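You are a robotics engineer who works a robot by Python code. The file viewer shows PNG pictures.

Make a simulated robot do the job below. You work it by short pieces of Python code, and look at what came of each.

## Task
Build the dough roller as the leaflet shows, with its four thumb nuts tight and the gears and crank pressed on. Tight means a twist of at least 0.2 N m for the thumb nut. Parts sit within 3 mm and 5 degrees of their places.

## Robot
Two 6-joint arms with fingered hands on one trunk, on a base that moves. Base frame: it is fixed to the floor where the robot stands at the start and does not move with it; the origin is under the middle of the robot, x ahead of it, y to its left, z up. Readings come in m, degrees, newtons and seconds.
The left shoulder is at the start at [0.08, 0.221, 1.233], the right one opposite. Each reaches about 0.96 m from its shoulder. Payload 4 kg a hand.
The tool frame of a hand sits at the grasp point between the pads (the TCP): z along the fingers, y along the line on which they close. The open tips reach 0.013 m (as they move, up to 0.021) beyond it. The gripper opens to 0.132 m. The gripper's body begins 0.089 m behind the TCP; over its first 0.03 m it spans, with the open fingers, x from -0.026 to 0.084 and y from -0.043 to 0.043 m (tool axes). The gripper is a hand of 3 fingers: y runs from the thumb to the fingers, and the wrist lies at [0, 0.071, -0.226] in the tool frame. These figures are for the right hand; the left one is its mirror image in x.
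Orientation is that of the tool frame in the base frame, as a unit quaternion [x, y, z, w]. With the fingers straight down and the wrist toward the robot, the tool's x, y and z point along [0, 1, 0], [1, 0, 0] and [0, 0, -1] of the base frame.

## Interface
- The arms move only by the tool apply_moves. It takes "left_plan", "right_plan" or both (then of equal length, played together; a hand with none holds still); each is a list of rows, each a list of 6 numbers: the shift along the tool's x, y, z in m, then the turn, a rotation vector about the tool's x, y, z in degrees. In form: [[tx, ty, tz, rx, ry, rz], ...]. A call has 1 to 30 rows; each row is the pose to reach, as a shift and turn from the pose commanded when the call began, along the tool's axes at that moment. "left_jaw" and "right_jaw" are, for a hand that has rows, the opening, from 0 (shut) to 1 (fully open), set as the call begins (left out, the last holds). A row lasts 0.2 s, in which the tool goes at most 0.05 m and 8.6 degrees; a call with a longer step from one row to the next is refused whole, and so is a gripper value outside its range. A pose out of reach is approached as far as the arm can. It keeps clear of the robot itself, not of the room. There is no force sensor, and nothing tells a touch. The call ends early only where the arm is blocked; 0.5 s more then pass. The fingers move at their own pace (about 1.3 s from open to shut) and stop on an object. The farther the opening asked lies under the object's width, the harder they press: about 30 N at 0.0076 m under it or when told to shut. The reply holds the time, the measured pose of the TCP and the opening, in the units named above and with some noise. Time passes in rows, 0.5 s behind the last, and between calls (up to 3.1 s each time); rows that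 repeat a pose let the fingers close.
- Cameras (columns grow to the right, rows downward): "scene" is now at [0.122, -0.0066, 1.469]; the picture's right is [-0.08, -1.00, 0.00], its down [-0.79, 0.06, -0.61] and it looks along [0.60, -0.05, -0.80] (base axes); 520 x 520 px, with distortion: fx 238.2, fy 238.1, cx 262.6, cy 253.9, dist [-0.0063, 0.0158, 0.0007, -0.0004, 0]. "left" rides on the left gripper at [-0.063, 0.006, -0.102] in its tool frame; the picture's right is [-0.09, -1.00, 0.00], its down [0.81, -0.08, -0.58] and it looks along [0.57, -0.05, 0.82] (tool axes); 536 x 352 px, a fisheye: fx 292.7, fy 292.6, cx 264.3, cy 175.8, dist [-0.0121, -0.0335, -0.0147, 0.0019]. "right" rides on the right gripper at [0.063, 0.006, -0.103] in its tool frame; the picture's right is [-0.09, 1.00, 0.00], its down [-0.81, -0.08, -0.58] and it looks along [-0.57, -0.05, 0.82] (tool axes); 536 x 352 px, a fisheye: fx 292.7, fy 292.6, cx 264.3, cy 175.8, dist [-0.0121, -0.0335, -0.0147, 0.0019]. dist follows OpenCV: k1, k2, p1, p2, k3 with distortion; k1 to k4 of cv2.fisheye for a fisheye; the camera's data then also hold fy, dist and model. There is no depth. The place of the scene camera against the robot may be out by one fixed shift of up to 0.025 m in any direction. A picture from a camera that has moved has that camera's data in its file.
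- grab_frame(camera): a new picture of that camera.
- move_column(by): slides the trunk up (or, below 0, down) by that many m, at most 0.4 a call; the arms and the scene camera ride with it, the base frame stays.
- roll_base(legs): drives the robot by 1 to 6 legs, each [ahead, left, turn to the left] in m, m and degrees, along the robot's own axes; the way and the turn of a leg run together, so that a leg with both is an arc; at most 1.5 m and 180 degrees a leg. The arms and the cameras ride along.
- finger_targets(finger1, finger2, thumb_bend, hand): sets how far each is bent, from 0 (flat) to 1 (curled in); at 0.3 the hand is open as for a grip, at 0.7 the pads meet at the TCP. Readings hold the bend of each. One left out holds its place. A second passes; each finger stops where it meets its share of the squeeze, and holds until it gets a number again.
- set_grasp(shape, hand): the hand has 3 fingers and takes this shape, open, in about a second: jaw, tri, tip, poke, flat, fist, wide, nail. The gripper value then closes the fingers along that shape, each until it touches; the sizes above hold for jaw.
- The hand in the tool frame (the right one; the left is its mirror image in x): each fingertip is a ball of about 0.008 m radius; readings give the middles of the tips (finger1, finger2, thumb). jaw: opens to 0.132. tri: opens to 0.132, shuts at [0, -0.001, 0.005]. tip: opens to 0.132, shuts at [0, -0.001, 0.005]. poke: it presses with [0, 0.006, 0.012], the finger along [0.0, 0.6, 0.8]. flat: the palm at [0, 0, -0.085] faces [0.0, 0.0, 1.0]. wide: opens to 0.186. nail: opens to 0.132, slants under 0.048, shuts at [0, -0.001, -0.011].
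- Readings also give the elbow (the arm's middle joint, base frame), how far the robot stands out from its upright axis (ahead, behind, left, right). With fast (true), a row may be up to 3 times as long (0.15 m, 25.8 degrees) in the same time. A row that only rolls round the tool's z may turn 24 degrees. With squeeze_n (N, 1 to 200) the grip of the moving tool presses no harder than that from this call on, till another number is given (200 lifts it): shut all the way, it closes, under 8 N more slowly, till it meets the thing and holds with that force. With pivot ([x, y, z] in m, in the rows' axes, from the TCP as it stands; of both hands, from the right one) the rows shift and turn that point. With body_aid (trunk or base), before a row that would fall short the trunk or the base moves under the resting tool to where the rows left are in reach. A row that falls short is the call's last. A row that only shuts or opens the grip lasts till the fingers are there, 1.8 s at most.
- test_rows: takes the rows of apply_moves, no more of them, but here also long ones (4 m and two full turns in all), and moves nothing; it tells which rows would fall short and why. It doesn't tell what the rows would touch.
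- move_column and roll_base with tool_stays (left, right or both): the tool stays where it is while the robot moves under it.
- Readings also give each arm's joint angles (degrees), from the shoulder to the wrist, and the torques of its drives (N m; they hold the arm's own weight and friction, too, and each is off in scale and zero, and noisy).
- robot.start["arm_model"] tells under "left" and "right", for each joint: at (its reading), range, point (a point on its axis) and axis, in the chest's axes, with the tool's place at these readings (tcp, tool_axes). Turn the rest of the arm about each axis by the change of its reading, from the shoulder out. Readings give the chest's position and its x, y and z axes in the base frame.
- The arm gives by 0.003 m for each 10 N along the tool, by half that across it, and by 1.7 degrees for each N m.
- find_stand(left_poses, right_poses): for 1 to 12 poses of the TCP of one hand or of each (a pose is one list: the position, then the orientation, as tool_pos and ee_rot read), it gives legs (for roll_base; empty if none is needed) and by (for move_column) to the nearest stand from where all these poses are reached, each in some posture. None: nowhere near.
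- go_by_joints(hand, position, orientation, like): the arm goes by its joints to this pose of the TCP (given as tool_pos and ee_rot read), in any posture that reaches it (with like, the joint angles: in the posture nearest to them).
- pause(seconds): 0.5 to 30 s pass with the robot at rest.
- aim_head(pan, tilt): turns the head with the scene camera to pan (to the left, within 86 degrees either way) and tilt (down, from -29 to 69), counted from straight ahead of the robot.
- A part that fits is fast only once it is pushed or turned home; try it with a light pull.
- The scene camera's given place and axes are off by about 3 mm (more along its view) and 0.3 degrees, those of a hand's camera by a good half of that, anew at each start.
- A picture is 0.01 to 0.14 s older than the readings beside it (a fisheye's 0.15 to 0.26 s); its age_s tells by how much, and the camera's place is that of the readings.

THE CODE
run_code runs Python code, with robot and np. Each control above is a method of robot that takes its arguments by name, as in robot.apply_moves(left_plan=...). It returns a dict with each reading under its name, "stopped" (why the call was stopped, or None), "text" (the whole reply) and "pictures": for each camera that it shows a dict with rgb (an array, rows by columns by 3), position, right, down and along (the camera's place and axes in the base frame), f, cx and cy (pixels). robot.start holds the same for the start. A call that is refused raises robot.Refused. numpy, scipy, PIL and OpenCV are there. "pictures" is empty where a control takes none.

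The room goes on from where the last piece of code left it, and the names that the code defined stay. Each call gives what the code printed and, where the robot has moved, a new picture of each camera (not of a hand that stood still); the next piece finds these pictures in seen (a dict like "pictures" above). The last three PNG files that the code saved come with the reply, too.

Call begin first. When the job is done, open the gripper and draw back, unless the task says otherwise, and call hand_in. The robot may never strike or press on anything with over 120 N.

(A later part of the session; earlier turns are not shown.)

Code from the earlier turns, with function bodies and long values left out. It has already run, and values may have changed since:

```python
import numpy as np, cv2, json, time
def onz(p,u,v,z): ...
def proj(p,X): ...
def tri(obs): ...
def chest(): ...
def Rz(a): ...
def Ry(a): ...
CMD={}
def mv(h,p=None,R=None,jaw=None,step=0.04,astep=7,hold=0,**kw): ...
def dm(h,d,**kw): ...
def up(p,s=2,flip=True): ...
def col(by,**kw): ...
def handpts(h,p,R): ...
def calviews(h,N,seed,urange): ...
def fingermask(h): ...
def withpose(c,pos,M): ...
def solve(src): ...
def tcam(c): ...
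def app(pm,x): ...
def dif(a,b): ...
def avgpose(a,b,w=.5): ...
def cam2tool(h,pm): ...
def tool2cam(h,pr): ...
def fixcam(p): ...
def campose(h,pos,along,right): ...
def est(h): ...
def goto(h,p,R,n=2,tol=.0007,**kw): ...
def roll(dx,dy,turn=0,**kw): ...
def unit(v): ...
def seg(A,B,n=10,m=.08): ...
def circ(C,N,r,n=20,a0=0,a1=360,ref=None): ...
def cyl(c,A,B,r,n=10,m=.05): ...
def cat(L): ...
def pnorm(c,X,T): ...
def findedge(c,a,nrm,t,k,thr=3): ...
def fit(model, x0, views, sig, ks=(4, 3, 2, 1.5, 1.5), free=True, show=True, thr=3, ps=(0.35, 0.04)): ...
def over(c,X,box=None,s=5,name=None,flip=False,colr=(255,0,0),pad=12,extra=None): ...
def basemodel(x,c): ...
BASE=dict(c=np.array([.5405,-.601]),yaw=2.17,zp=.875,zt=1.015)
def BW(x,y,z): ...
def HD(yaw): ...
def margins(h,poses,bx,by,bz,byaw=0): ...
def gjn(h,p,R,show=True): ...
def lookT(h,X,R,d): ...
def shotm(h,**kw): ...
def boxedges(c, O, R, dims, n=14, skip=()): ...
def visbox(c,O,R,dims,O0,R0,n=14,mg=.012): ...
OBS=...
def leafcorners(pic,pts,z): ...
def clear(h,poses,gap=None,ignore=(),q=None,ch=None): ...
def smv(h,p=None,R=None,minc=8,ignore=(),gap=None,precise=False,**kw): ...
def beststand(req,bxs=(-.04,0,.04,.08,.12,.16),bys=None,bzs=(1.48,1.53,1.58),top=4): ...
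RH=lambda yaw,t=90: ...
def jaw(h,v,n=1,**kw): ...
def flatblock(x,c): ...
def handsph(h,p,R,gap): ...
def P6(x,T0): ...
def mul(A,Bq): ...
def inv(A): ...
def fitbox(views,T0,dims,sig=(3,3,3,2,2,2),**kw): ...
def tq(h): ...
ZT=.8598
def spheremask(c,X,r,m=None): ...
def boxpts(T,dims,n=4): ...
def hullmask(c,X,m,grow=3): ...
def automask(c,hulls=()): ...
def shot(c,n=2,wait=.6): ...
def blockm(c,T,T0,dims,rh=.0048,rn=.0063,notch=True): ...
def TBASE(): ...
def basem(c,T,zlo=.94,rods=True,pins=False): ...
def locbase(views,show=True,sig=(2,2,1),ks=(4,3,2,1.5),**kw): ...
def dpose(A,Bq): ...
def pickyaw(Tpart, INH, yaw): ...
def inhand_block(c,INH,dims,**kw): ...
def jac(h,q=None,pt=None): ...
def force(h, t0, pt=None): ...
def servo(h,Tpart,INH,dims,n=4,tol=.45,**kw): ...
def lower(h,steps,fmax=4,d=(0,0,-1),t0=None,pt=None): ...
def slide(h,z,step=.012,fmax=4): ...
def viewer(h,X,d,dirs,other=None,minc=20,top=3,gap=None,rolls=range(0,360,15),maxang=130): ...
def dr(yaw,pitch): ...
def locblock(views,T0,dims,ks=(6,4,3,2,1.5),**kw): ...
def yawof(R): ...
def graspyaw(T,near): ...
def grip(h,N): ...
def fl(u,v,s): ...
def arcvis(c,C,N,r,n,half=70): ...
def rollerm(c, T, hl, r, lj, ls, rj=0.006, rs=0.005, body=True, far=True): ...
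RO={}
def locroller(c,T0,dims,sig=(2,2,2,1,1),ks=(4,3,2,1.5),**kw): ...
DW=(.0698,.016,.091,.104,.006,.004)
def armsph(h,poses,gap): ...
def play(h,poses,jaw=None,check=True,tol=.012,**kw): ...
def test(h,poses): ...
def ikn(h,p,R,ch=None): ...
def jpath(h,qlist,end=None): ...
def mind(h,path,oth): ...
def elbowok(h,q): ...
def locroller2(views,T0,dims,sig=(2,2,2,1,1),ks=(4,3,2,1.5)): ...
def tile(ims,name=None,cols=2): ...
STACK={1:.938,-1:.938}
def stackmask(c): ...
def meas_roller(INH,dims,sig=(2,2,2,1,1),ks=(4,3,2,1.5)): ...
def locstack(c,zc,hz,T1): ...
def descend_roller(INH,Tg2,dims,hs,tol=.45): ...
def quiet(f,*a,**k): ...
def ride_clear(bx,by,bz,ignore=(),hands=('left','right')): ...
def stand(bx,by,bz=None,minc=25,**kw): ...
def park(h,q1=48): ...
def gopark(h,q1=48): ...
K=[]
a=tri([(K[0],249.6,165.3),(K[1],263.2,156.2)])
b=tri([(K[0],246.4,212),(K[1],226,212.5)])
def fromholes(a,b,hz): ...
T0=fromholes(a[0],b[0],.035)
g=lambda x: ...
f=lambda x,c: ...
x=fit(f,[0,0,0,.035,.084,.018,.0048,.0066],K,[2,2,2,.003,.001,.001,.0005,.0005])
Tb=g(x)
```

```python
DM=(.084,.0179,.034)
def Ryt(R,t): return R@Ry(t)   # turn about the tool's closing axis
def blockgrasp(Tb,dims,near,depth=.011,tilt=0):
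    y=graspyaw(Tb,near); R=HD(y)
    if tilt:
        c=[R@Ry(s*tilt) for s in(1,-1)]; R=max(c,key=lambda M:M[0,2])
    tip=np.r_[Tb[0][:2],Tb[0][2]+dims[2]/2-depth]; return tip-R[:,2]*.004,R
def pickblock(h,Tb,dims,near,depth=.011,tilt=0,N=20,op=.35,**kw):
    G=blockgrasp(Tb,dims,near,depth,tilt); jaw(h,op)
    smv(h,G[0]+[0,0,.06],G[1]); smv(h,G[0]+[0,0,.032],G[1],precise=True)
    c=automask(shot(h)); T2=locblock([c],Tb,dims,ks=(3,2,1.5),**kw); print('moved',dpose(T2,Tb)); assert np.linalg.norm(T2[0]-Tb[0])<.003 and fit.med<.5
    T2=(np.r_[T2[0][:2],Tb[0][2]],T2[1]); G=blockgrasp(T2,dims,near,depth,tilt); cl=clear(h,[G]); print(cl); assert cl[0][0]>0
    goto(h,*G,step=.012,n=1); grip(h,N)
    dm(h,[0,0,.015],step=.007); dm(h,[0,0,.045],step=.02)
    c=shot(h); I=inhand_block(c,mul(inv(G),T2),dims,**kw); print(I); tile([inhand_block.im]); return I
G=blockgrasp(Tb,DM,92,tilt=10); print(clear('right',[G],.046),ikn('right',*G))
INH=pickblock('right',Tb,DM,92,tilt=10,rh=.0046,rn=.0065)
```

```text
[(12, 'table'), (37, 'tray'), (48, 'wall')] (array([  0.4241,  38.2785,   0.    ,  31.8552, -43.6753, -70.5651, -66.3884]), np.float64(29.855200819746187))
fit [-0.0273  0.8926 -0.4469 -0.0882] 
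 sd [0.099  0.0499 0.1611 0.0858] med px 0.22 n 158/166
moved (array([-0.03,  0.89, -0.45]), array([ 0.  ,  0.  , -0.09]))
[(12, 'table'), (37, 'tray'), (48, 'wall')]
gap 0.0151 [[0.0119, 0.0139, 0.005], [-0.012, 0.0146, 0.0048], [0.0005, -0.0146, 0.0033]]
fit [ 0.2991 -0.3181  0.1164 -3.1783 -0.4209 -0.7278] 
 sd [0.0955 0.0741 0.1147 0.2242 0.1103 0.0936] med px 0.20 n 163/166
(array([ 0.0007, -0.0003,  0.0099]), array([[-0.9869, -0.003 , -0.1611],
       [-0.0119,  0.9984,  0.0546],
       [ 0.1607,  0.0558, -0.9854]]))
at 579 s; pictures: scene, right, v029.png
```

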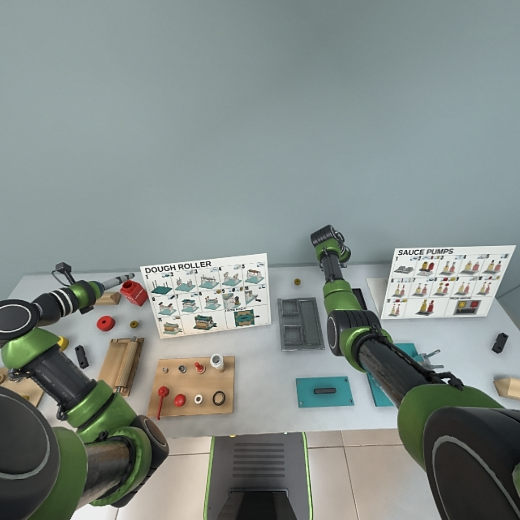

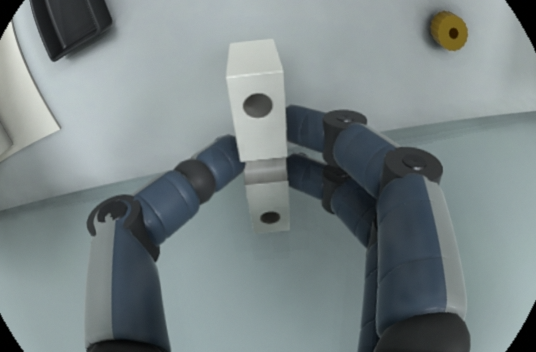

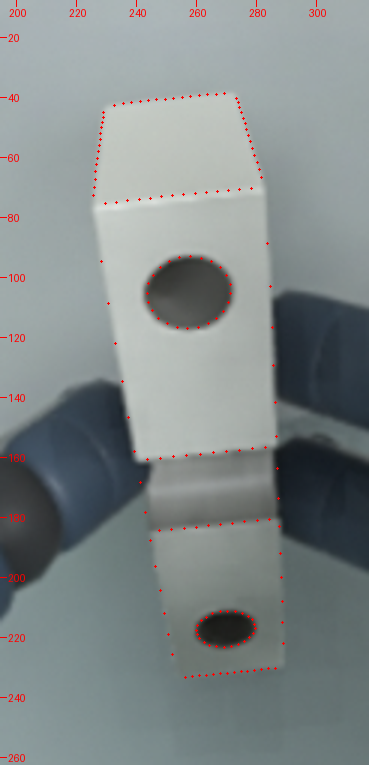

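```python
ROLLERS=[.9377]
def stackmask(c):
    for s in (1,-1):
        zt=STACK[s]; hullmask(c,boxpts((BW(0,.08*s,(zt+.878)/2),Rz(BASE['yaw'])),(.084,.019,zt-.878)),c['mask'],2)
    for z in ROLLERS:
        hullmask(c,boxpts((BW(0,0,z),Rz(BASE['yaw'])),(.032,.142,.032)),c['mask'],1); hullmask(c,boxpts((BW(0,-.016,z),Rz(BASE['yaw'])),(.012,.215,.012)),c['mask'],1)
    return c
def locbase_m(c,held=None,show=False):
    # rods are masked only by what can be in front of them
    automask(c,[] if held is None else [held]); m1=c['mask'].copy(); stackmask(c); m2=c['mask']; c['mask']=m1
    T0=TBASE(); zlo=max(STACK.values())+.004
    X,T=basem(c,T0,zlo); a=np.round(proj(c,X)).astype(int); ins=(a[:,0]>=0)&(a[:,0]<536)&(a[:,1]>=0)&(a[:,1]<352); a[~ins]=0
    keep=ins&np.where(X[:,2]<.9,m2[a[:,1],a[:,0]]>0,m1[a[:,1],a[:,0]]>0)
    g=lambda x:(T0[0]+[x[0]*1e-3,x[1]*1e-3,0],Rz(x[2])@T0[1])
    f=lambda x,c: tuple(u[keep] for u in basem(c,g(x),zlo))
    x=fit(f,[0,0,0],[c],(1.5,1.5,.4),show=show,ks=(3,2,1.5)); v=fit.views[0]; locbase.T=g(x)
    locbase.ims=[over(v,f(x,v)[0],(0,0,536,352),2.5)]
    return mul(T0,mul(inv(g(x)),cam2tool(v['cam'],(v['position'],np.stack([v['right'],v['down'],v['along']],1)))))
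def servo(h,Tpart,INH,dims,n=4,tol=.5):
    Th=mul(Tpart,inv(INH)); mv(h,*Th,step=.02)
    for i in range(n):
        c=shot(h); Tt=locbase_m(c,boxpts(mul(c['T'],INH),dims)); CMD[h]=Tt
        e=dpose(mul(Tt,INH),Tpart); print('servo',*e,'base',*dpose(locbase.T,TBASE()),'px %.2f'%fit.med)
        if np.abs(e[0][:2]).max()<tol and np.abs(e[1]).max()<.35: break
        if i<n-1: mv(h,*Th)
    return c
smv('right',[.8,-.40,1.06]); smv('right',[.70,-.38,1.08],Ry(-15)@HD(100))
Tg=pickyaw((BW(0,-.0803,1.015+.017+.005),Rz(BASE['yaw'])),INH,92); Th=mul(Tg,inv(INH))
b=beststand([('right',[Th,(Th[0]-[0,0,.09],Th[1])])],bxs=(0,.05),bys=np.arange(-.5,-.2,.05),bzs=(1.58,))
stand(.03,-.13,1.58); stand(.02,-.33)
smv('right',Th[0]+[0,0,.03],Th[1]); c=shot('right'); INH=inhand_block(c,INH,DM,rh=.0046,rn=.0065); CMD['right']=c['T']
c=servo('right',Tg,INH,DM); tile(locbase.ims)
```

```text
(32, 0, np.float64(-0.25), 1.58, [32, 45])
(32, 0.05, np.float64(-0.25), 1.58, [32, 45])
(29, 0, np.float64(-0.3), 1.58, [29, 41])
(28, 0.05, np.float64(-0.3), 1.58, [28, 41])
ride [(107, 'leaf00'), (145, 'crank')]
base [0.0272, -0.1304, 0.1] [0.0283, -0.1294, 1.5781] [1.0, -0.0016, 0.0004] [0.504, 0.29, 0.52, 0.317]
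ride [(231, 'pumpR'), (105, 'rod2')]
base [0.0162, -0.3271, -0.1] [0.0226, -0.3267, 1.5758] [1.0, -0.0031, -0.0016] [0.506, 0.29, 0.521, 0.315]
fit [-0.0075 -0.6331 -0.036   2.1462  1.1535  0.9858] 
 sd [0.0944 0.0692 0.1133 0.2341 0.1025 0.0794] med px 0.19 n 165/166
servo [1.43 0.65 0.97] [ 0.23 -0.12 -0.1 ] base [-0.93  0.01  0.  ] [ 0.    0.   -0.05] px 0.15
servo [-0.33 -0.52 -0.66] [-0.21  0.08 -0.08] base [-0.62  0.3   0.  ] [ 0.    0.   -0.15] px 0.14
servo [ 0.15 -0.28 -1.02] [-0.17  0.06 -0.17] base [-0.56  0.57  0.  ] [ 0.    0.   -0.08] px 0.12
at 595 s; pictures: scene, right, left, v030.png
```

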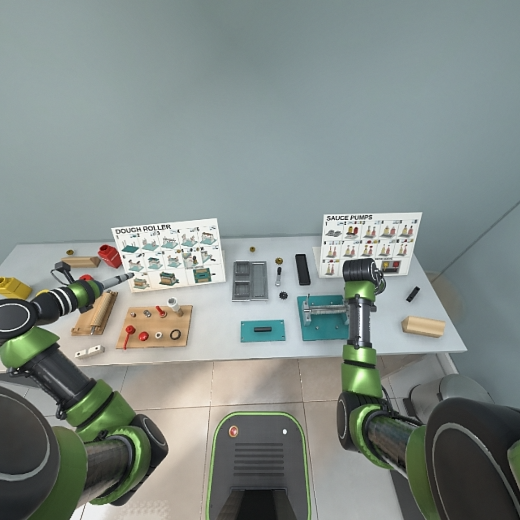

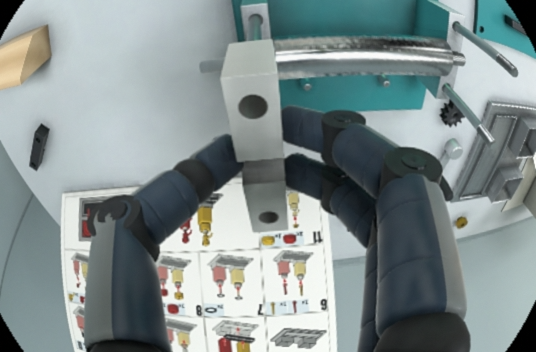

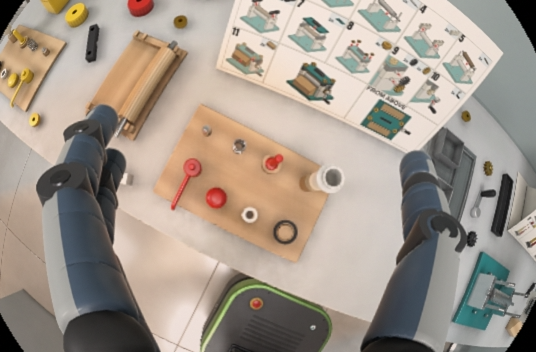

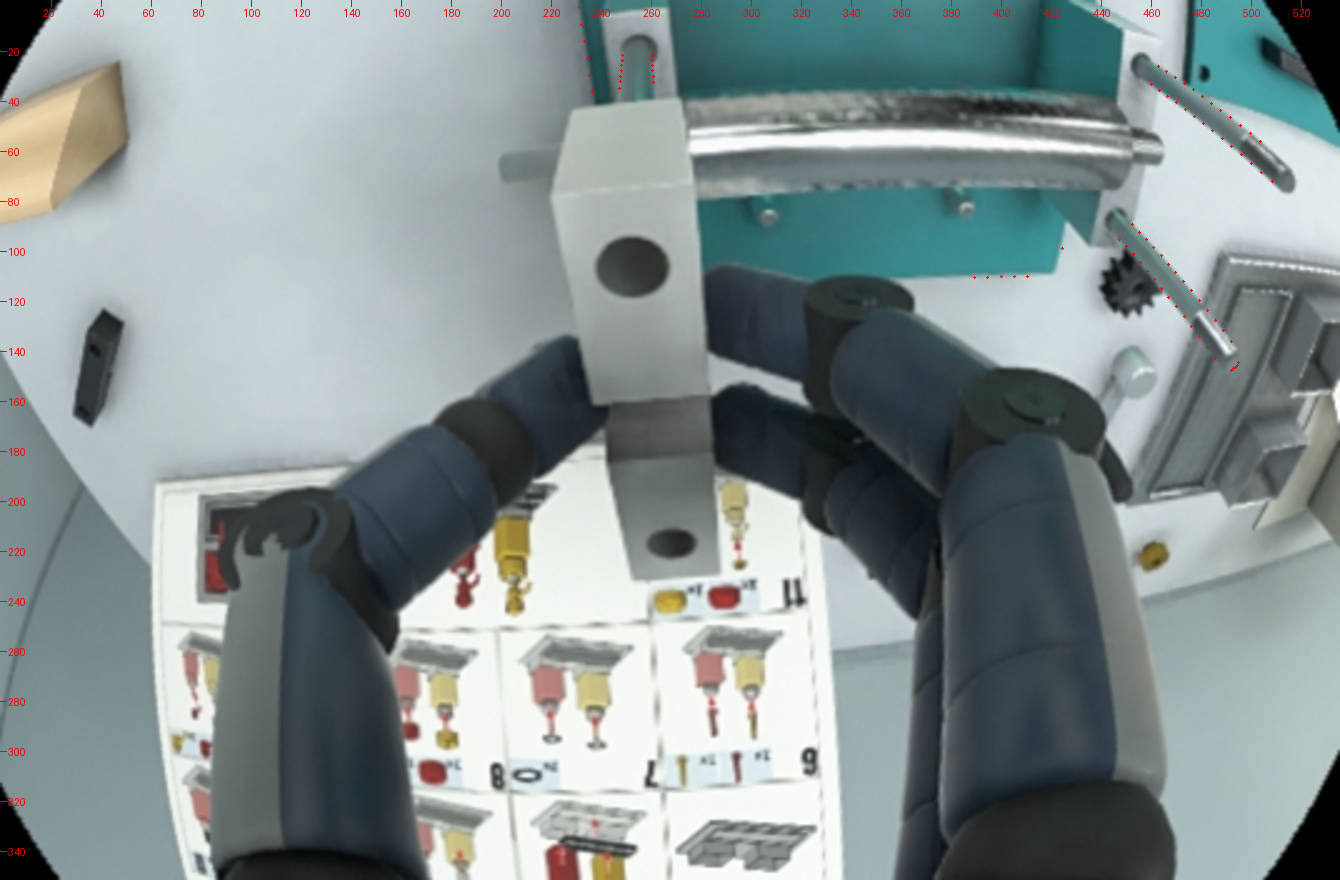

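```python
def servo(h,Tpart,INH,dims,n=4,tol=.5,inh=None):
    mv(h,*mul(Tpart,inv(INH)),step=.02)
    for i in range(n):
        c=shot(h)
        if inh: INH=inh(c,INH)
        Tt=locbase_m(c,boxpts(mul(c['T'],INH),dims)); CMD[h]=Tt
        e=dpose(mul(Tt,INH),Tpart); print('servo',*e,'base',*dpose(locbase.T,TBASE()),'px %.2f'%fit.med)
        if np.abs(e[0][:2]).max()<tol and np.abs(e[1]).max()<.45: break
        if i<n-1: mv(h,*mul(Tpart,inv(INH)))
    return INH
inhM=lambda c,I: inhand_block(c,I,DM,rh=.0046,rn=.0065)
INH=quiet(servo,'right',Tg,INH,DM,inh=inhM)
dm('right',[0,0,-.001]); ok=lower('right',[.002,.002,.002,.003,.004],fmax=2.5)
c=shot('right'); I2=inhM(c,INH); print(dpose(I2,INH))
```

```text
servo [ 0.69  0.59 -0.81] [ 0.38 -0.53 -0.23] base [-0.33 -0.83  0.  ] [ 0.    0.   -0.11] px 0.19
servo [-1.06 -0.63 -0.33] [-0.06  0.08  0.44] base [-0.53  0.31  0.  ] [ 0.    0.   -0.09] px 0.16
servo [-0.04 -0.26  1.1 ] [-0.08  0.14 -0.12] base [-0.36 -0.25  0.  ] [ 0.    0.   -0.15] px 0.17
z 1.0451 err [-0.9  1.   0.4] F [-0.  -0.1  0.4] [ 0.04 -0.01 -0.03]
z 1.0431 err [-0.2  0.2 -0.6] F [ 0.  -0.4  0.1] [ 0.07 -0.01  0.02]
z 1.0411 err [-0.4  1.2 -0.3] F [ 0.1 -0.1  0.4] [ 0.03  0.04 -0.01]
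z 1.0381 err [-1.2  1.2 -0.3] F [0.1 0.1 0.8] [0.01 0.   0.03]
z 1.0341 err [-0.8  0.3 -0.1] F [0.2 0.1 0.4] [ 0.01  0.07 -0.01]
fit [-0.0192  0.0724 -0.1646 -0.6481  0.7075 -0.0323] 
 sd [0.0975 0.0674 0.1179 0.221  0.1049 0.0872] med px 0.22 n 165/166
(array([0.04, 0.07, 0.16]), array([ 0.62,  0.73, -0.07]))
at 603 s; pictures: scene, right
```

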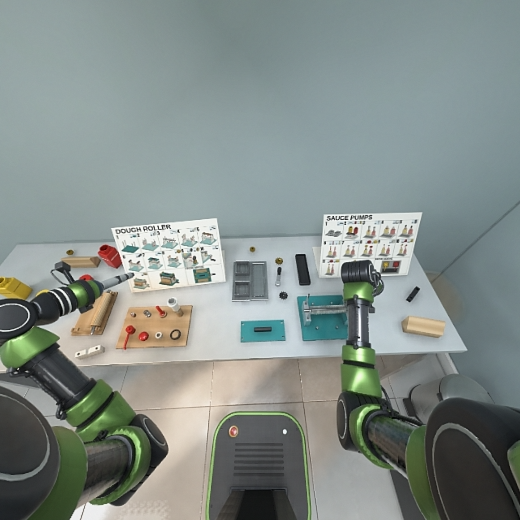

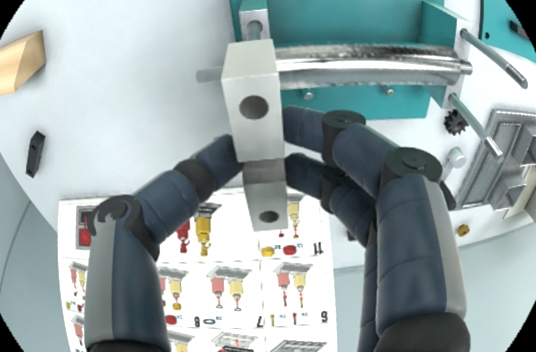

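```python
def finish_block(h,INH,zc,zslow,fmax=3):
    # zc: final height of the part's centre
    zt=CMD[h][0][2]-(mul(CMD[h],INH)[0][2]-zc)
    ok=slide(h,zt+zslow,.014,5)
    if ok:
        n=int((zslow-.004)/.003); ok=lower(h,[(zslow-.004)/n]*n+[.002,.001,.001,.001,.001],fmax=fmax)
    c=shot(h); print('part z',mul(c['T'],INH)[0][2],'wanted',zc); return c
c=finish_block('right',I2,.955,.019)
```

```text
z 1.0201 err [-0.9  0.5 -1.9] F [-0.4 -0.3  0.1] [0.09 0.   0.03]
z 1.0061 err [ 0.4  1.8 -1.4] F [-0.   0.3  1.1] [ 0.04  0.01 -0.01]
z 0.9921 err [-1.3 -0.2 -0.2] F [ 0.6 -0.7 -2. ] [-0.06 -0.03  0.07]
z 0.9841 err [ 0.1  2.3 -0.5] F [-0.8  0.4  1.6] [-0.04  0.06 -0.06]
z 0.9811 err [ 0.2  1.7 -0.3] F [ 0.2  0.1 -0.3] [-0.04 -0.   -0.  ]
z 0.9781 err [ 0.2  1.6 -1.1] F [-0.3 -0.2  0.3] [ 0.05 -0.03  0.02]
z 0.9751 err [-0.6  1.7 -0.5] F [-0.4  0.3  0.5] [-0.04 -0.08 -0.  ]
z 0.9721 err [ 0.5  1.  -2.1] F [0.  0.2 0.1] [ 0.07 -0.07  0.  ]
z 0.9691 err [-0.4  2.  -1.5] F [-0.2  0.3 -0.4] [-0.02 -0.09  0.02]
z 0.9671 err [ 0.1  1.1 -0.6] F [0.9 0.4 1.3] [-0.1  -0.01 -0.03]
z 0.9661 err [-0.1  1.2  0.1] F [-0.   0.3  2.7] [-0.03 -0.09  0.01]
z 0.9651 err [-0.1  1.3  1.1] F [ 0.5 -0.4  1.9] [-0.04 -0.11  0.  ]
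z 0.9641 err [0.  1.5 1.9] F [-0.1  0.   3.8] [ 0.03 -0.08  0.  ]
contact
part z 0.9559371954116793 wanted 0.955
at 613 s; pictures: scene, right
```

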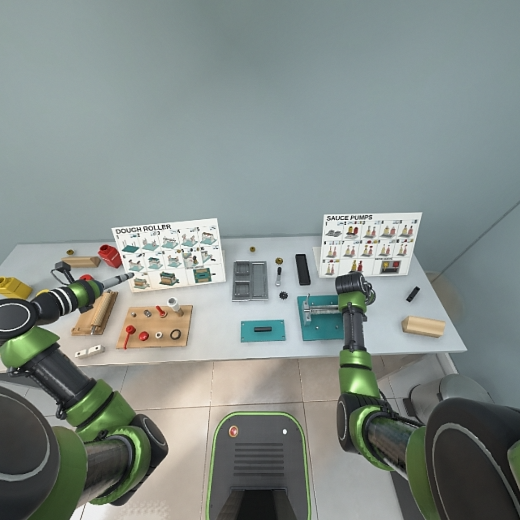

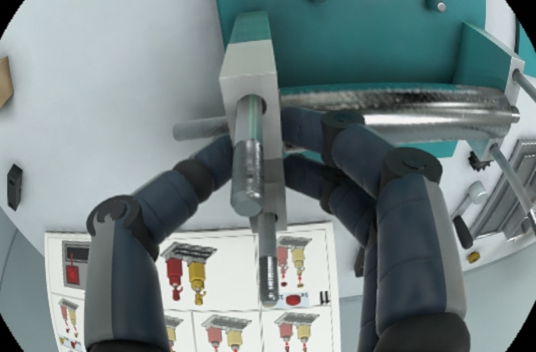

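```python
dm('right',[0,0,.0008]); t0=tq('right'); dm('right',[0,-.0015,0]); print(force('right',t0))
c=shot('right'); Tb=mul(c['T'],inhM(c,I2)); print(dpose(Tb,(BW(0,-.08,.955),Tg[1])))
jaw('right',.3,2); dm('right',[0,0,.085],step=.02); STACK[-1]=.972; OBS['stackR']=OBS['stackR'][:3]+(.972,)
smv('right',[.50,-.66,1.12],Ry(-25)@HD(105)); smv('right',[.50,-.56,1.17],Ry(-25)@HD(105))
stand(-.02,.0)
K=[]
for X,R,d in (([.41,.32,.885],Ry(-25)@HD(120),.25),([.41,.32,.885],Ry(-5)@HD(170),.22)):
    p,R=lookT('left',X,R,d); print(ikn('left',p,R))
```

```text
[-0.458   0.6371  0.1119 -0.0039 -0.0491 -0.0062]
fit [ 0.1535 -0.29    0.358   1.1839 -0.3162  0.0555] 
 sd [0.1059 0.0855 0.156  0.2466 0.1387 0.1134] med px 0.28 n 130/166
(array([-0.19,  0.04,  1.32]), array([ 0.62,  0.49, -0.12]))
ride [(230, 'pumpR'), (136, 'rod2')]
base [-0.0246, -0.0018, -0.1] [-0.0223, 0.0005, 1.576] [1.0, -0.0018, -0.0012] [0.506, 0.29, 0.521, 0.303]
(array([ 40.7338,  -9.6232,   0.    , 104.8823,  55.4168, -86.9687,  72.1871]), np.float64(28.031303113987235))
(array([ 33.6482, -10.1948,   0.    , 103.2406,  33.0006, -61.2188, 128.2484]), np.float64(27.610445156336823))
at 623 s; pictures: scene, right, left
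```

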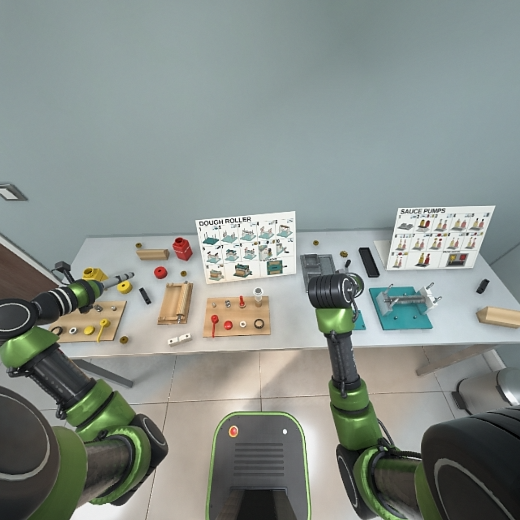

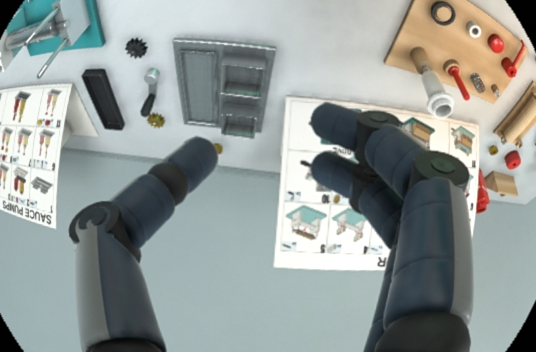

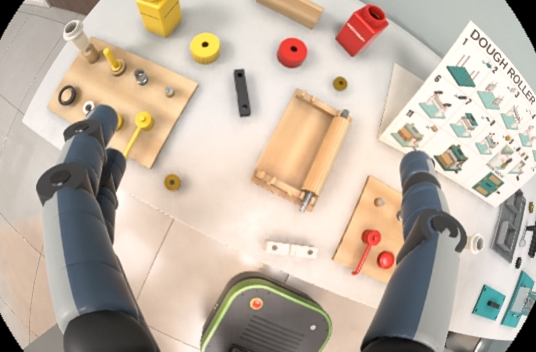

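```python
K=[]
for X,R,d in (([.41,.32,.885],Ry(-25)@HD(120),.25),([.41,.32,.885],Ry(-5)@HD(165),.22)):
    p,R=lookT('left',X,R,d); smv('left',p,R,minc=20); K.append(automask(shot('left')))
def darkblobs(c,box,n=2,amin=15):
    x0,y0,x1,y1=box; g=cv2.cvtColor(c['rgb'],cv2.COLOR_RGB2GRAY)[y0:y1,x0:x1].astype(np.float32)
    d=cv2.GaussianBlur(g,(0,0),9)-cv2.GaussianBlur(g,(0,0),3); out=[]
    for i in range(n):
        j,k=np.unravel_index(d.argmax(),d.shape); out.append((k+x0,j+y0)); cv2.circle(d,(int(k),int(j)),20,-99,-1)
    return out
hs=darkblobs(K[1],(200,110,330,240)); print(hs)
T0=fromholes(onz(K[1],*hs[0],ZT+.034),onz(K[1],*hs[1],ZT+.034),.034); print(T0[0],yawof(T0[1]))
Tb=locblock(K,T0,DM,rh=.0046,rn=.0065); print(Tb[0],yawof(Tb[1])); tile(locblock.ims)
G=blockgrasp(Tb,DM,180)
b=beststand([('left',[G,(G[0]+[0,0,.15],G[1])])],bxs=(-.05,0,.05),bys=np.arange(-.35,0.05,.05),bzs=(1.53,1.58))
```

```text
[(np.int64(231), np.int64(180)), (np.int64(271), np.int64(230))]
[0.3979 0.3029 0.8768] -70.39667442232349
fit [-0.1526 -0.1255 -0.2672 -0.6959] 
 sd [0.28   0.3021 0.3338 0.0939] med px 0.18 n 373/388
[0.3978 0.3028 0.8765] -71.09252964658927
(37, 0.05, np.float64(-0.35), 1.58, [43, 37])
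(34, 0.05, np.float64(-0.35), 1.53, [43, 34])
(34, 0.05, np.float64(-0.3), 1.58, [46, 34])
(33, 0, np.float64(-0.35), 1.58, [49, 33])
at 629 s; pictures: scene, left, v031.png
```

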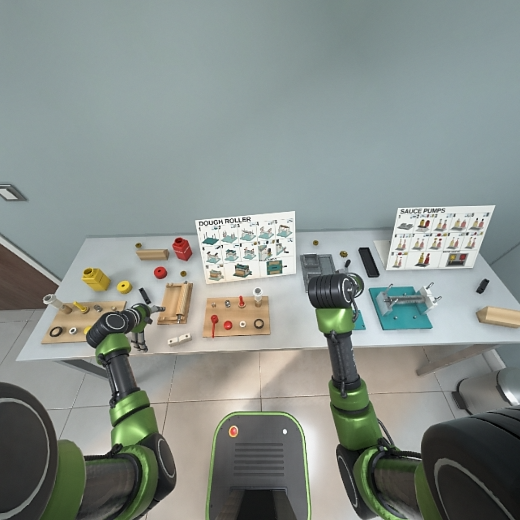

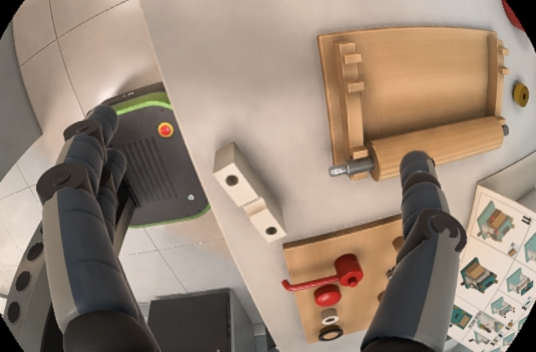

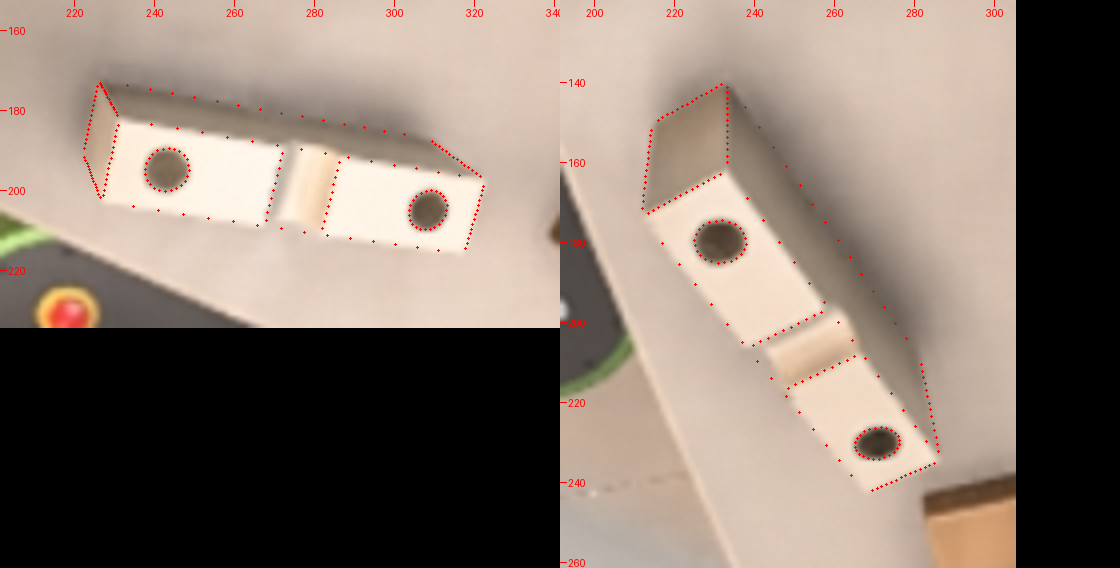

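```python
OBS['wood']=((.5625,.322),2,(.072,.013),.905); OBS['woodstub']=((.475,.319),2,(.018,.005),.896)
smv('left',CMD['left'][0]+[.03,.1,.12],Ry(-10)@HD(150))
stand(0,-.28)
smv('left',[.40,.28,1.0],HD(170))
INH=pickblock('left',Tb,DM,180,op=.27,rh=.0046,rn=.0065)
```

```text
ride [(142, 'boardY'), (145, 'rod2')]
base [-0.0073, -0.2802, 0.2] [-0.0009, -0.2745, 1.5766] [1.0, 0.0016, -0.0013] [0.551, 0.29, 0.589, 0.299]
fit [ 0.0772 -0.3917 -0.0562  0.0041] 
 sd [0.0593 0.0757 0.1668 0.0904] med px 0.22 n 166/166
moved (array([ 0.08, -0.39, -0.06]), array([0., 0., 0.]))
[(8, 'woodstub'), (14, 'table'), (30, 'wood')]
gap 0.0162 [[-0.0126, 0.0168, 0.0053], [0.0124, 0.0167, 0.0053], [0.0001, -0.012, 0.0029]]
fit [-1.0345 -1.2513  1.0687  0.6097 -3.1316 -0.0606] 
 sd [0.0712 0.0716 0.115  0.1397 0.2423 0.0928] med px 0.21 n 166/166
(array([0.0008, 0.0014, 0.0089]), array([[ 1.    ,  0.0008, -0.008 ],
       [ 0.0013, -0.9985,  0.0551],
       [-0.0079, -0.0551, -0.9985]]))
at 650 s; pictures: scene, right, left, v032.png
```

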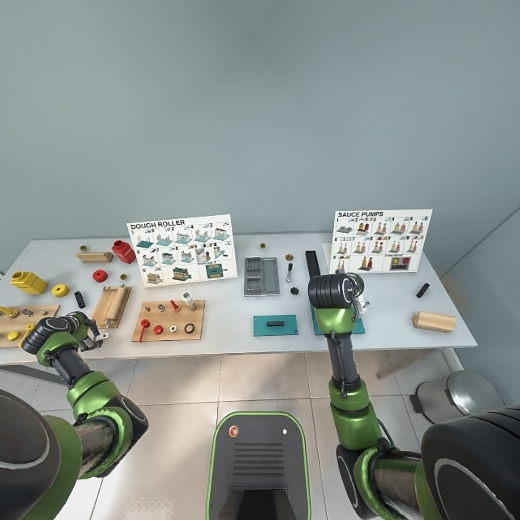

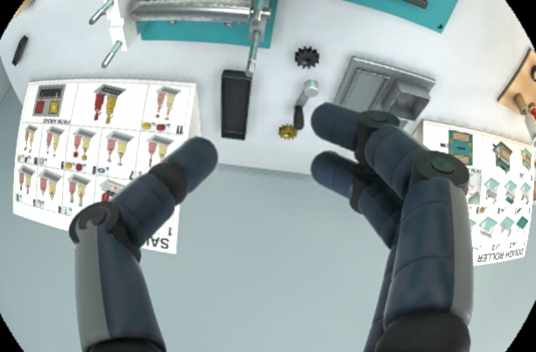

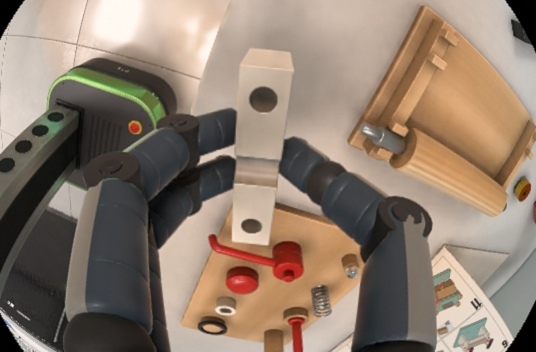

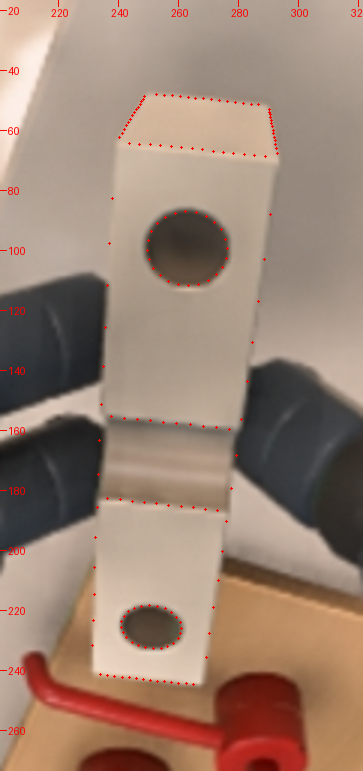

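```python
smv('left',[.42,.2,1.08],HD(160)); smv('left',[.47,-.02,1.09],Ry(-12)@HD(115))
gopark('right',30)
stand(0,-.46)
Tg=pickyaw((BW(0,.0803,1.015+.017+.005),Rz(BASE['yaw'])),INH,92); Th=mul(Tg,inv(INH))
smv('left',Th[0]+[0,.08,.025],Th[1]); c=shot('left'); INH=inhM(c,INH); CMD['left']=c['T']; Th=mul(Tg,inv(INH)); smv('left',Th[0]+[0,0,.015],Th[1])
INH=quiet(servo,'left',Tg,INH,DM,inh=inhM); tile(locbase.ims)
dm('left',[0,0,-.001]); ok=lower('left',[.002,.002,.002,.003,.004],fmax=2.5)
c=shot('left'); I2=inhM(c,INH); print(dpose(I2,INH))
```

```text
ride [(99, 'pumpR'), (177, 'rod3')]
base [-0.0023, -0.463, 0.1] [-0.0012, -0.4572, 1.578] [1.0, 0.0002, -0.0014] [0.532, 0.29, 0.384, 0.532]
fit [ 0.1839 -0.6252 -0.1871  1.7261  0.4828  0.0524] 
 sd [0.0757 0.0716 0.1236 0.255  0.1284 0.0863] med px 0.22 n 165/166
servo [ 1.43 -0.53  0.14] [ 2.49 -0.82 -0.16] base [-0.42  0.64  0.  ] [0.   0.   0.17] px 0.17
servo [-0.95 -0.07 -0.05] [ 0.68 -0.09 -0.33] base [0.34 0.82 0.  ] [0.   0.   0.11] px 0.18
servo [-0.17 -0.37  0.68] [-0.27 -0.16  0.32] base [0.05 0.67 0.  ] [0.   0.   0.03] px 0.18
z 1.0433 err [ 1.7 -0.8 -1.6] F [ 0.2 -0.2  0.2] [ 0.05  0.03 -0.01]
z 1.0413 err [ 1.7 -0.1 -0.5] F [ 0.1 -0.1  0.2] [0.03 0.02 0.01]
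z 1.0393 err [ 0.  -0.3 -0.1] F [0.3 0.3 0.8] [ 0.01  0.06 -0.02]
z 1.0363 err [-0.7 -1.3 -0.2] F [ 0.   0.5 -0. ] [-0.12  0.02  0.  ]
z 1.0323 err [ 0.9 -0.6 -0. ] F [0.2 0.  0.7] [ 0.04  0.06 -0.02]
fit [-0.0366  0.4544  0.0489 -0.5904  0.0342 -0.1113] 
 sd [0.0751 0.0807 0.1237 0.2888 0.1277 0.0933] med px 0.21 n 161/166
(array([ 0.02,  0.45, -0.06]), array([0.59, 0.06, 0.11]))
at 671 s; pictures: scene, right, left, v033.png
```

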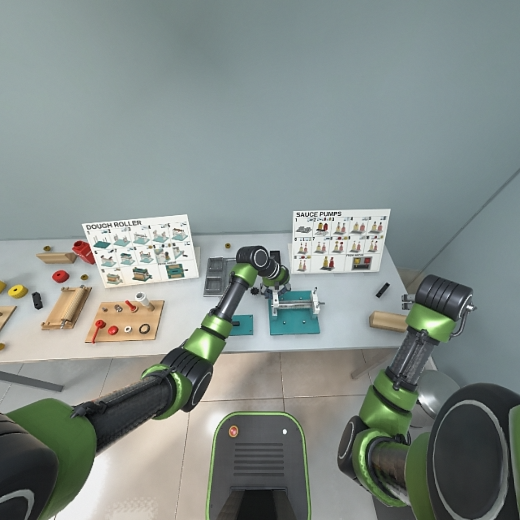

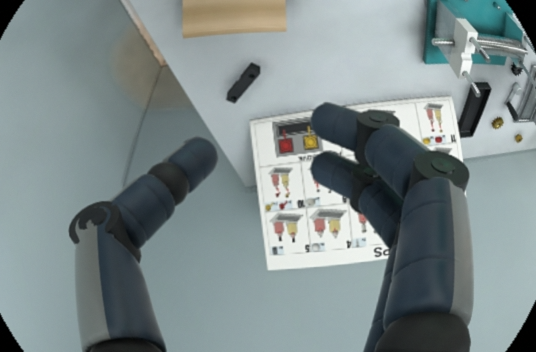

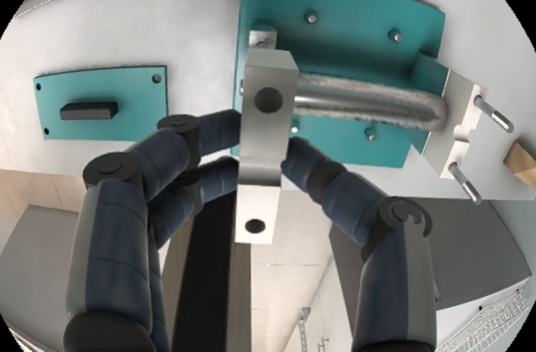

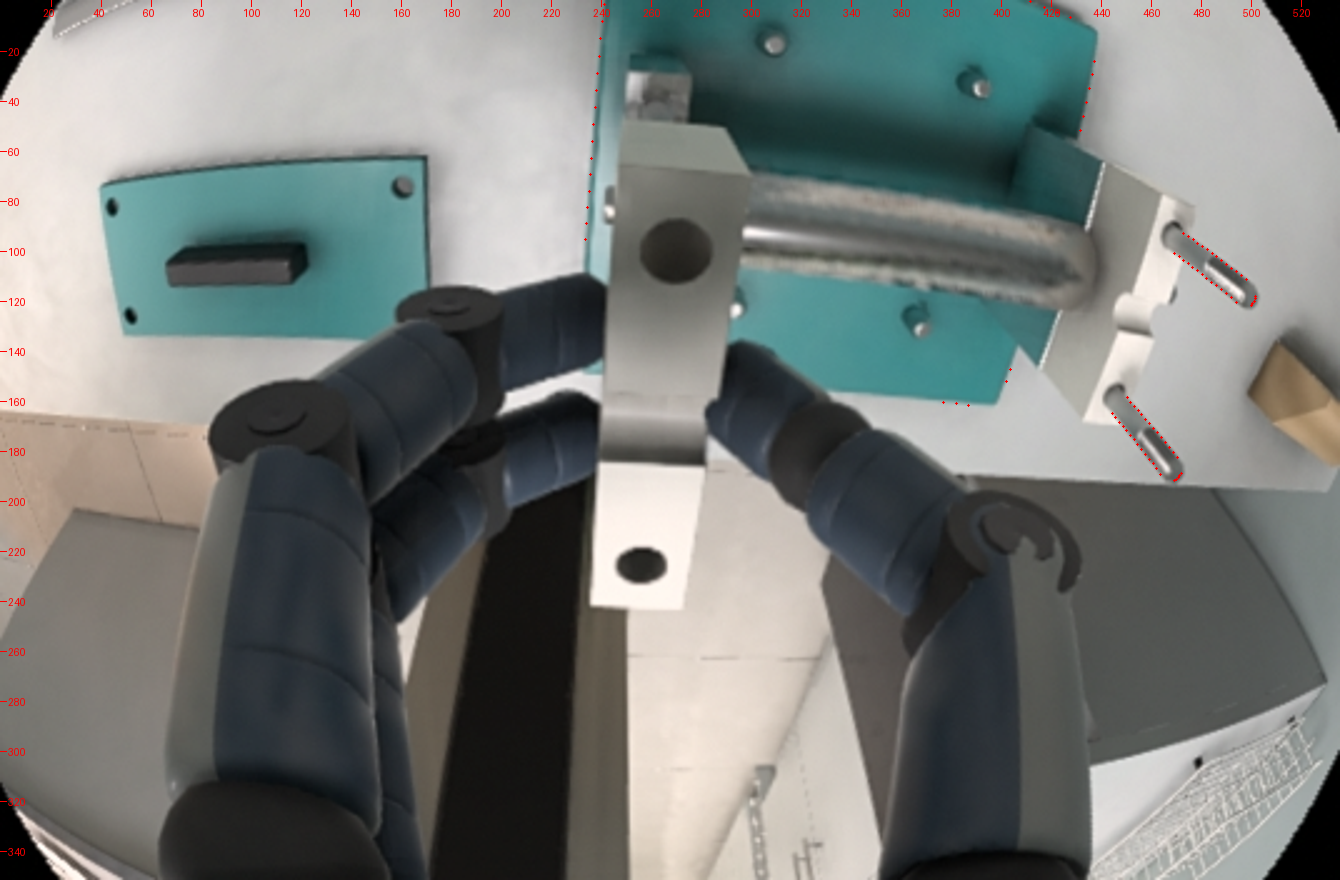

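```python
dm('left',[0,.0012,-.002]); c=finish_block('left',I2,.955,.019)
Tb=mul(c['T'],inhM(c,I2)); print(dpose(Tb,(BW(0,.08,.955),Tg[1])))
```

```text
z 1.0163 err [ 0.6 -1.2  0.1] F [ 0.1 -2.5  1.1] [-0.05  0.02 -0.03]
z 1.0023 err [-0.4 -1.7 -0.3] F [-0.1 -0.6  0. ] [-0.05 -0.02  0.  ]
z 0.9883 err [ 0.  -1.8 -0.7] F [-0.2 -0.1 -0.2] [ 0.   -0.04  0.01]
z 0.9826 err [-0.3 -0.5 -1.3] F [ 0.2  2.3 -0.6] [-0.01 -0.01  0.01]
z 0.9796 err [-0.8 -2.3 -0.6] F [-0.1  0.5 -0.4] [-0.02  0.01 -0.  ]
z 0.9766 err [-0.5 -2.4 -0.5] F [ 1.7 -1.9 -1.5] [-0.05  0.09 -0.06]
z 0.9736 err [-1.  -1.1  1.7] F [ 0.1 -3.1  0.7] [ 0.12 -0.06  0.01]
z 0.9706 err [-0.5 -1.1  0.2] F [ 1.5 -1.8  1.6] [-0.04  0.04 -0.03]
z 0.9676 err [-0.6 -2.   1. ] F [ 0.8 -1.8  1. ] [ 0.02 -0.    0.  ]
z 0.9656 err [-1.8 -1.5  1.7] F [ 0.  -3.1  3. ] [ 0.13 -0.03 -0.  ]
contact
part z 0.9583359994885469 wanted 0.955
fit [-0.     -0.0457  0.3261  0.5265  0.0444 -0.1627] 
 sd [0.0696 0.0846 0.1374 0.2676 0.1341 0.1117] med px 0.20 n 138/166
(array([-1.77,  0.51,  3.66]), array([-0.41, -0.04,  0.  ]))
at 681 s; pictures: scene, left
```

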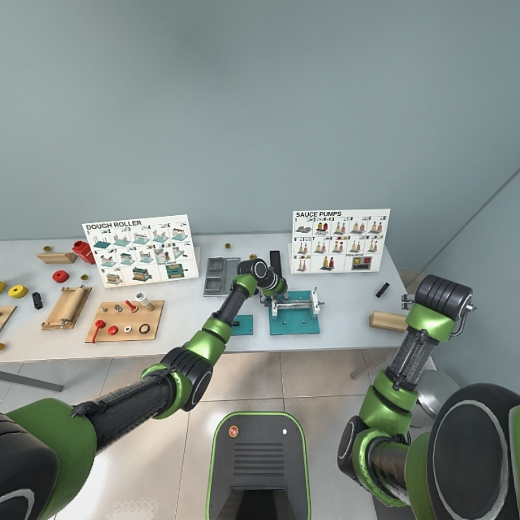

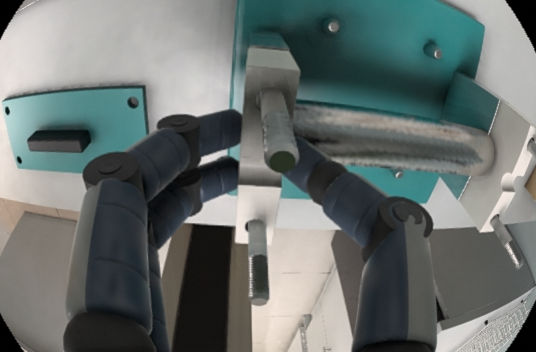

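```python
dm('left',[0,0,.001]); jaw('left',.3,2); dm('left',[0,-.0005,.01],step=.005); c=automask(shot('left'))
T2=locblock([c],(BW(0,.08,.956),Tg[1]),DM,rh=.0046,rn=.0065); print(dpose(T2,(BW(0,.08,.955),Tg[1])))
dm('left',[0,0,.075],step=.02); STACK[1]=.972; OBS['stackL']=OBS['stackL'][:3]+(.972,); jaw('left',1)
vw=viewer('left',BW(0,.03,.95),.25,[dr(y,p) for y in (-35,-25) for p in (20,30)],None,minc=35,top=3)
```

```text
fit [ 0.097   0.7108 -0.865   0.5019] 
 sd [0.0701 0.0584 0.1477 0.0963] med px 0.23 n 137/166
(array([0.1 , 0.71, 0.14]), array([0. , 0. , 0.5]))
[ 0.4526 -0.502   1.0149] 27 (58, 'rod2') [ 0.7094 -0.4967 -0.5   ] 285 88
[ 0.4425 -0.5189  1.0164] 27 (65, 'stackL') [ 0.7849 -0.366  -0.5   ] 300 91
[ 0.4518 -0.5015  1.0134] 31 (53, 'rod2') [ 0.7094 -0.4967 -0.5   ] 270 91
at 688 s; pictures: scene, left
```

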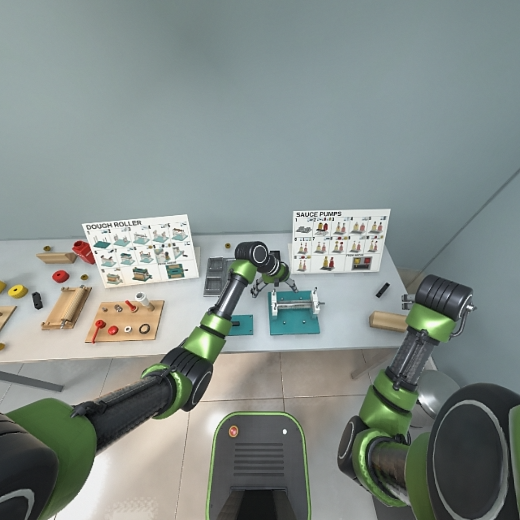

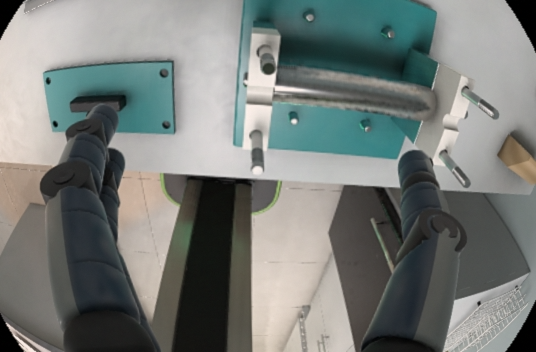

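```python
smv('left',[.5,-.35,1.12],Ry(-20)@HD(105)); gopark('left')
smv('right',chest()[0]+[.48,-.25,-.41],Ry(-25)@HD(105))
stand(0,.62)
Tr=RO['wood'][0]; G=(Tr[0]+Tr[1][:,0]*.0005+[0,0,.0045],HD(yawof(Tr[1])%360-90)); jaw('right',.4)
smv('right',G[0]+[-.07,0,.10],G[1]); c1=automask(shot('right'))
T1=locroller(c1,Tr,DW,sig=(2,2,.5,1,.1)); print(dpose(T1,Tr)); im=locroller.im
smv('right',G[0]+[0,0,.04],G[1],precise=True,ignore=('wood',)); c2=automask(shot('right'))
T2=locroller(c2,T1,DW,sig=(1,1,.5,1,.1)); print(dpose(T2,Tr)); tile([im,locroller.im])
```

```text
ride [(222, 'pumpY'), (138, 'rod2')]
base [-0.0003, 0.6252, -0.2] [0.002, 0.6273, 1.577] [1.0, -0.0039, -0.0013] [0.508, 0.29, 0.519, 0.32]
fit [-0.8666 -0.2267  0.161   0.06    0.0449] 
 sd [0.181  0.0875 0.3469 0.0697 0.0941] med px 0.27 n 142/146
(array([0.86, 0.26, 0.16]), array([ 0.  , -0.04,  0.06]))
fit [ 0.5372  0.0372 -0.0397 -0.0126 -0.0071] 
 sd [0.4273 0.0596 0.3478 0.0865 0.0987] med px 0.22 n 74/146
(array([0.32, 0.2 , 0.12]), array([ 0.  , -0.04,  0.05]))
at 709 s; pictures: scene, right, left, v034.png
```

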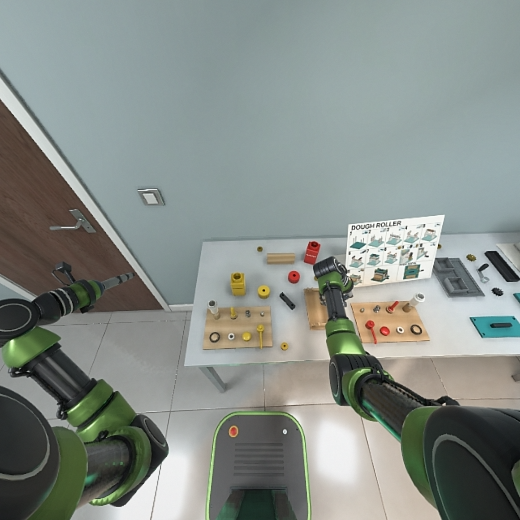

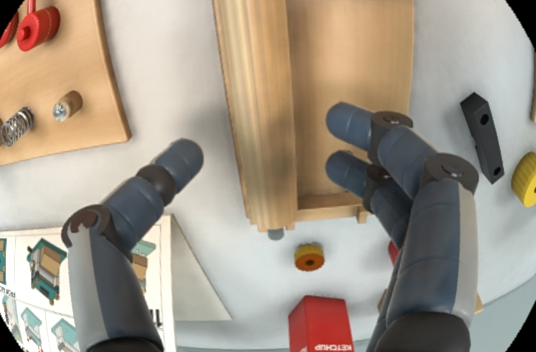

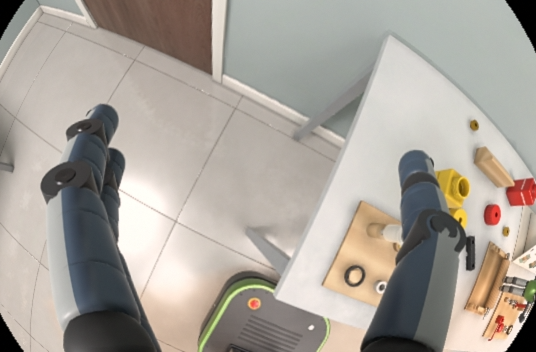

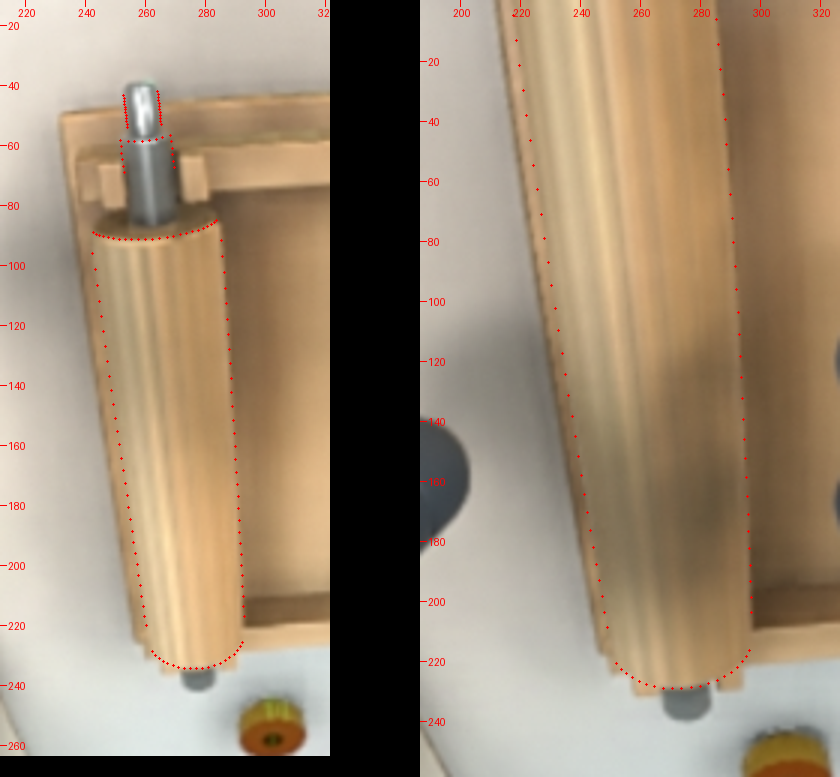

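```python
G=(T2[0]+[0,0,.0042],G[1]); G[0][2]=.8943
goto('right',*G,step=.012,n=1); c0=automask(shot('right')); T3=locroller(c0,T2,DW,sig=(1,1,.5,.3,.1)); grip('right',16)
dm('right',[0,0,.018],step=.006); c2=automask(shot('right'))
INH=mul(inv(c2['T']),locroller(c2,mul(c2['T'],mul(inv(c0['T']),T3)),DW,sig=(.5,1,1.5,1,1))); print(INH)
OBS.pop('wood');OBS.pop('woodstub')
dm('right',[0,0,.05],step=.02); smv('right',[.52,.36,1.08],HD(130))
stand(-.055,-.655)
Tg=(BW(0,0,.972),Rz(BASE['yaw']-90)); Th=mul(Tg,inv(INH))
smv('right',[.52,-.68,1.075],HD(150)); smv('right',Th[0]+[0,0,.085],Th[1],precise=True)
c=automask(shot('right')); INH=mul(inv(c['T']),locroller(c,mul(c['T'],INH),DW,sig=(1,1,1,1,1))); print(INH); tile([locroller.im])
```

```text
fit [ 1.1831  0.1027  0.3754  0.0413 -0.0446] 
 sd [0.4486 0.0527 0.2692 0.0783 0.0976] med px 0.36 n 76/146
gap 0.0288 [[0.0124, 0.022, 0.0046], [-0.0114, 0.0218, 0.0053], [0.0005, -0.0223, 0.0036]]
fit [-0.2954 -0.6772  0.3401  0.1928  0.548 ] 
 sd [0.4404 0.0512 0.2471 0.0604 0.2611] med px 0.15 n 63/146
(array([0.0007, 0.0004, 0.0043]), array([[ 0.9999, -0.0068,  0.0103],
       [-0.0068, -1.    ,  0.0006],
       [ 0.0103, -0.0007, -0.9999]]))
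ride [(226, 'pumpY'), (52, 'rod2')]
base [-0.0676, -0.681, -1.0] [-0.0632, -0.6763, 1.5778] [0.9998, -0.0175, -0.0019] [0.572, 0.29, 0.521, 0.321]
fit [ 0.2928  0.8502 -0.723   0.6611 -1.9279] 
 sd [0.6464 0.0476 0.2709 0.0612 0.3002] med px 0.18 n 64/146
(array([ 0.001 , -0.0005,  0.005 ]), array([[ 0.9996, -0.0183, -0.0234],
       [-0.0183, -0.9998,  0.0012],
       [-0.0234, -0.0008, -0.9997]]))
at 734 s; pictures: scene, right, left, v035.png
```

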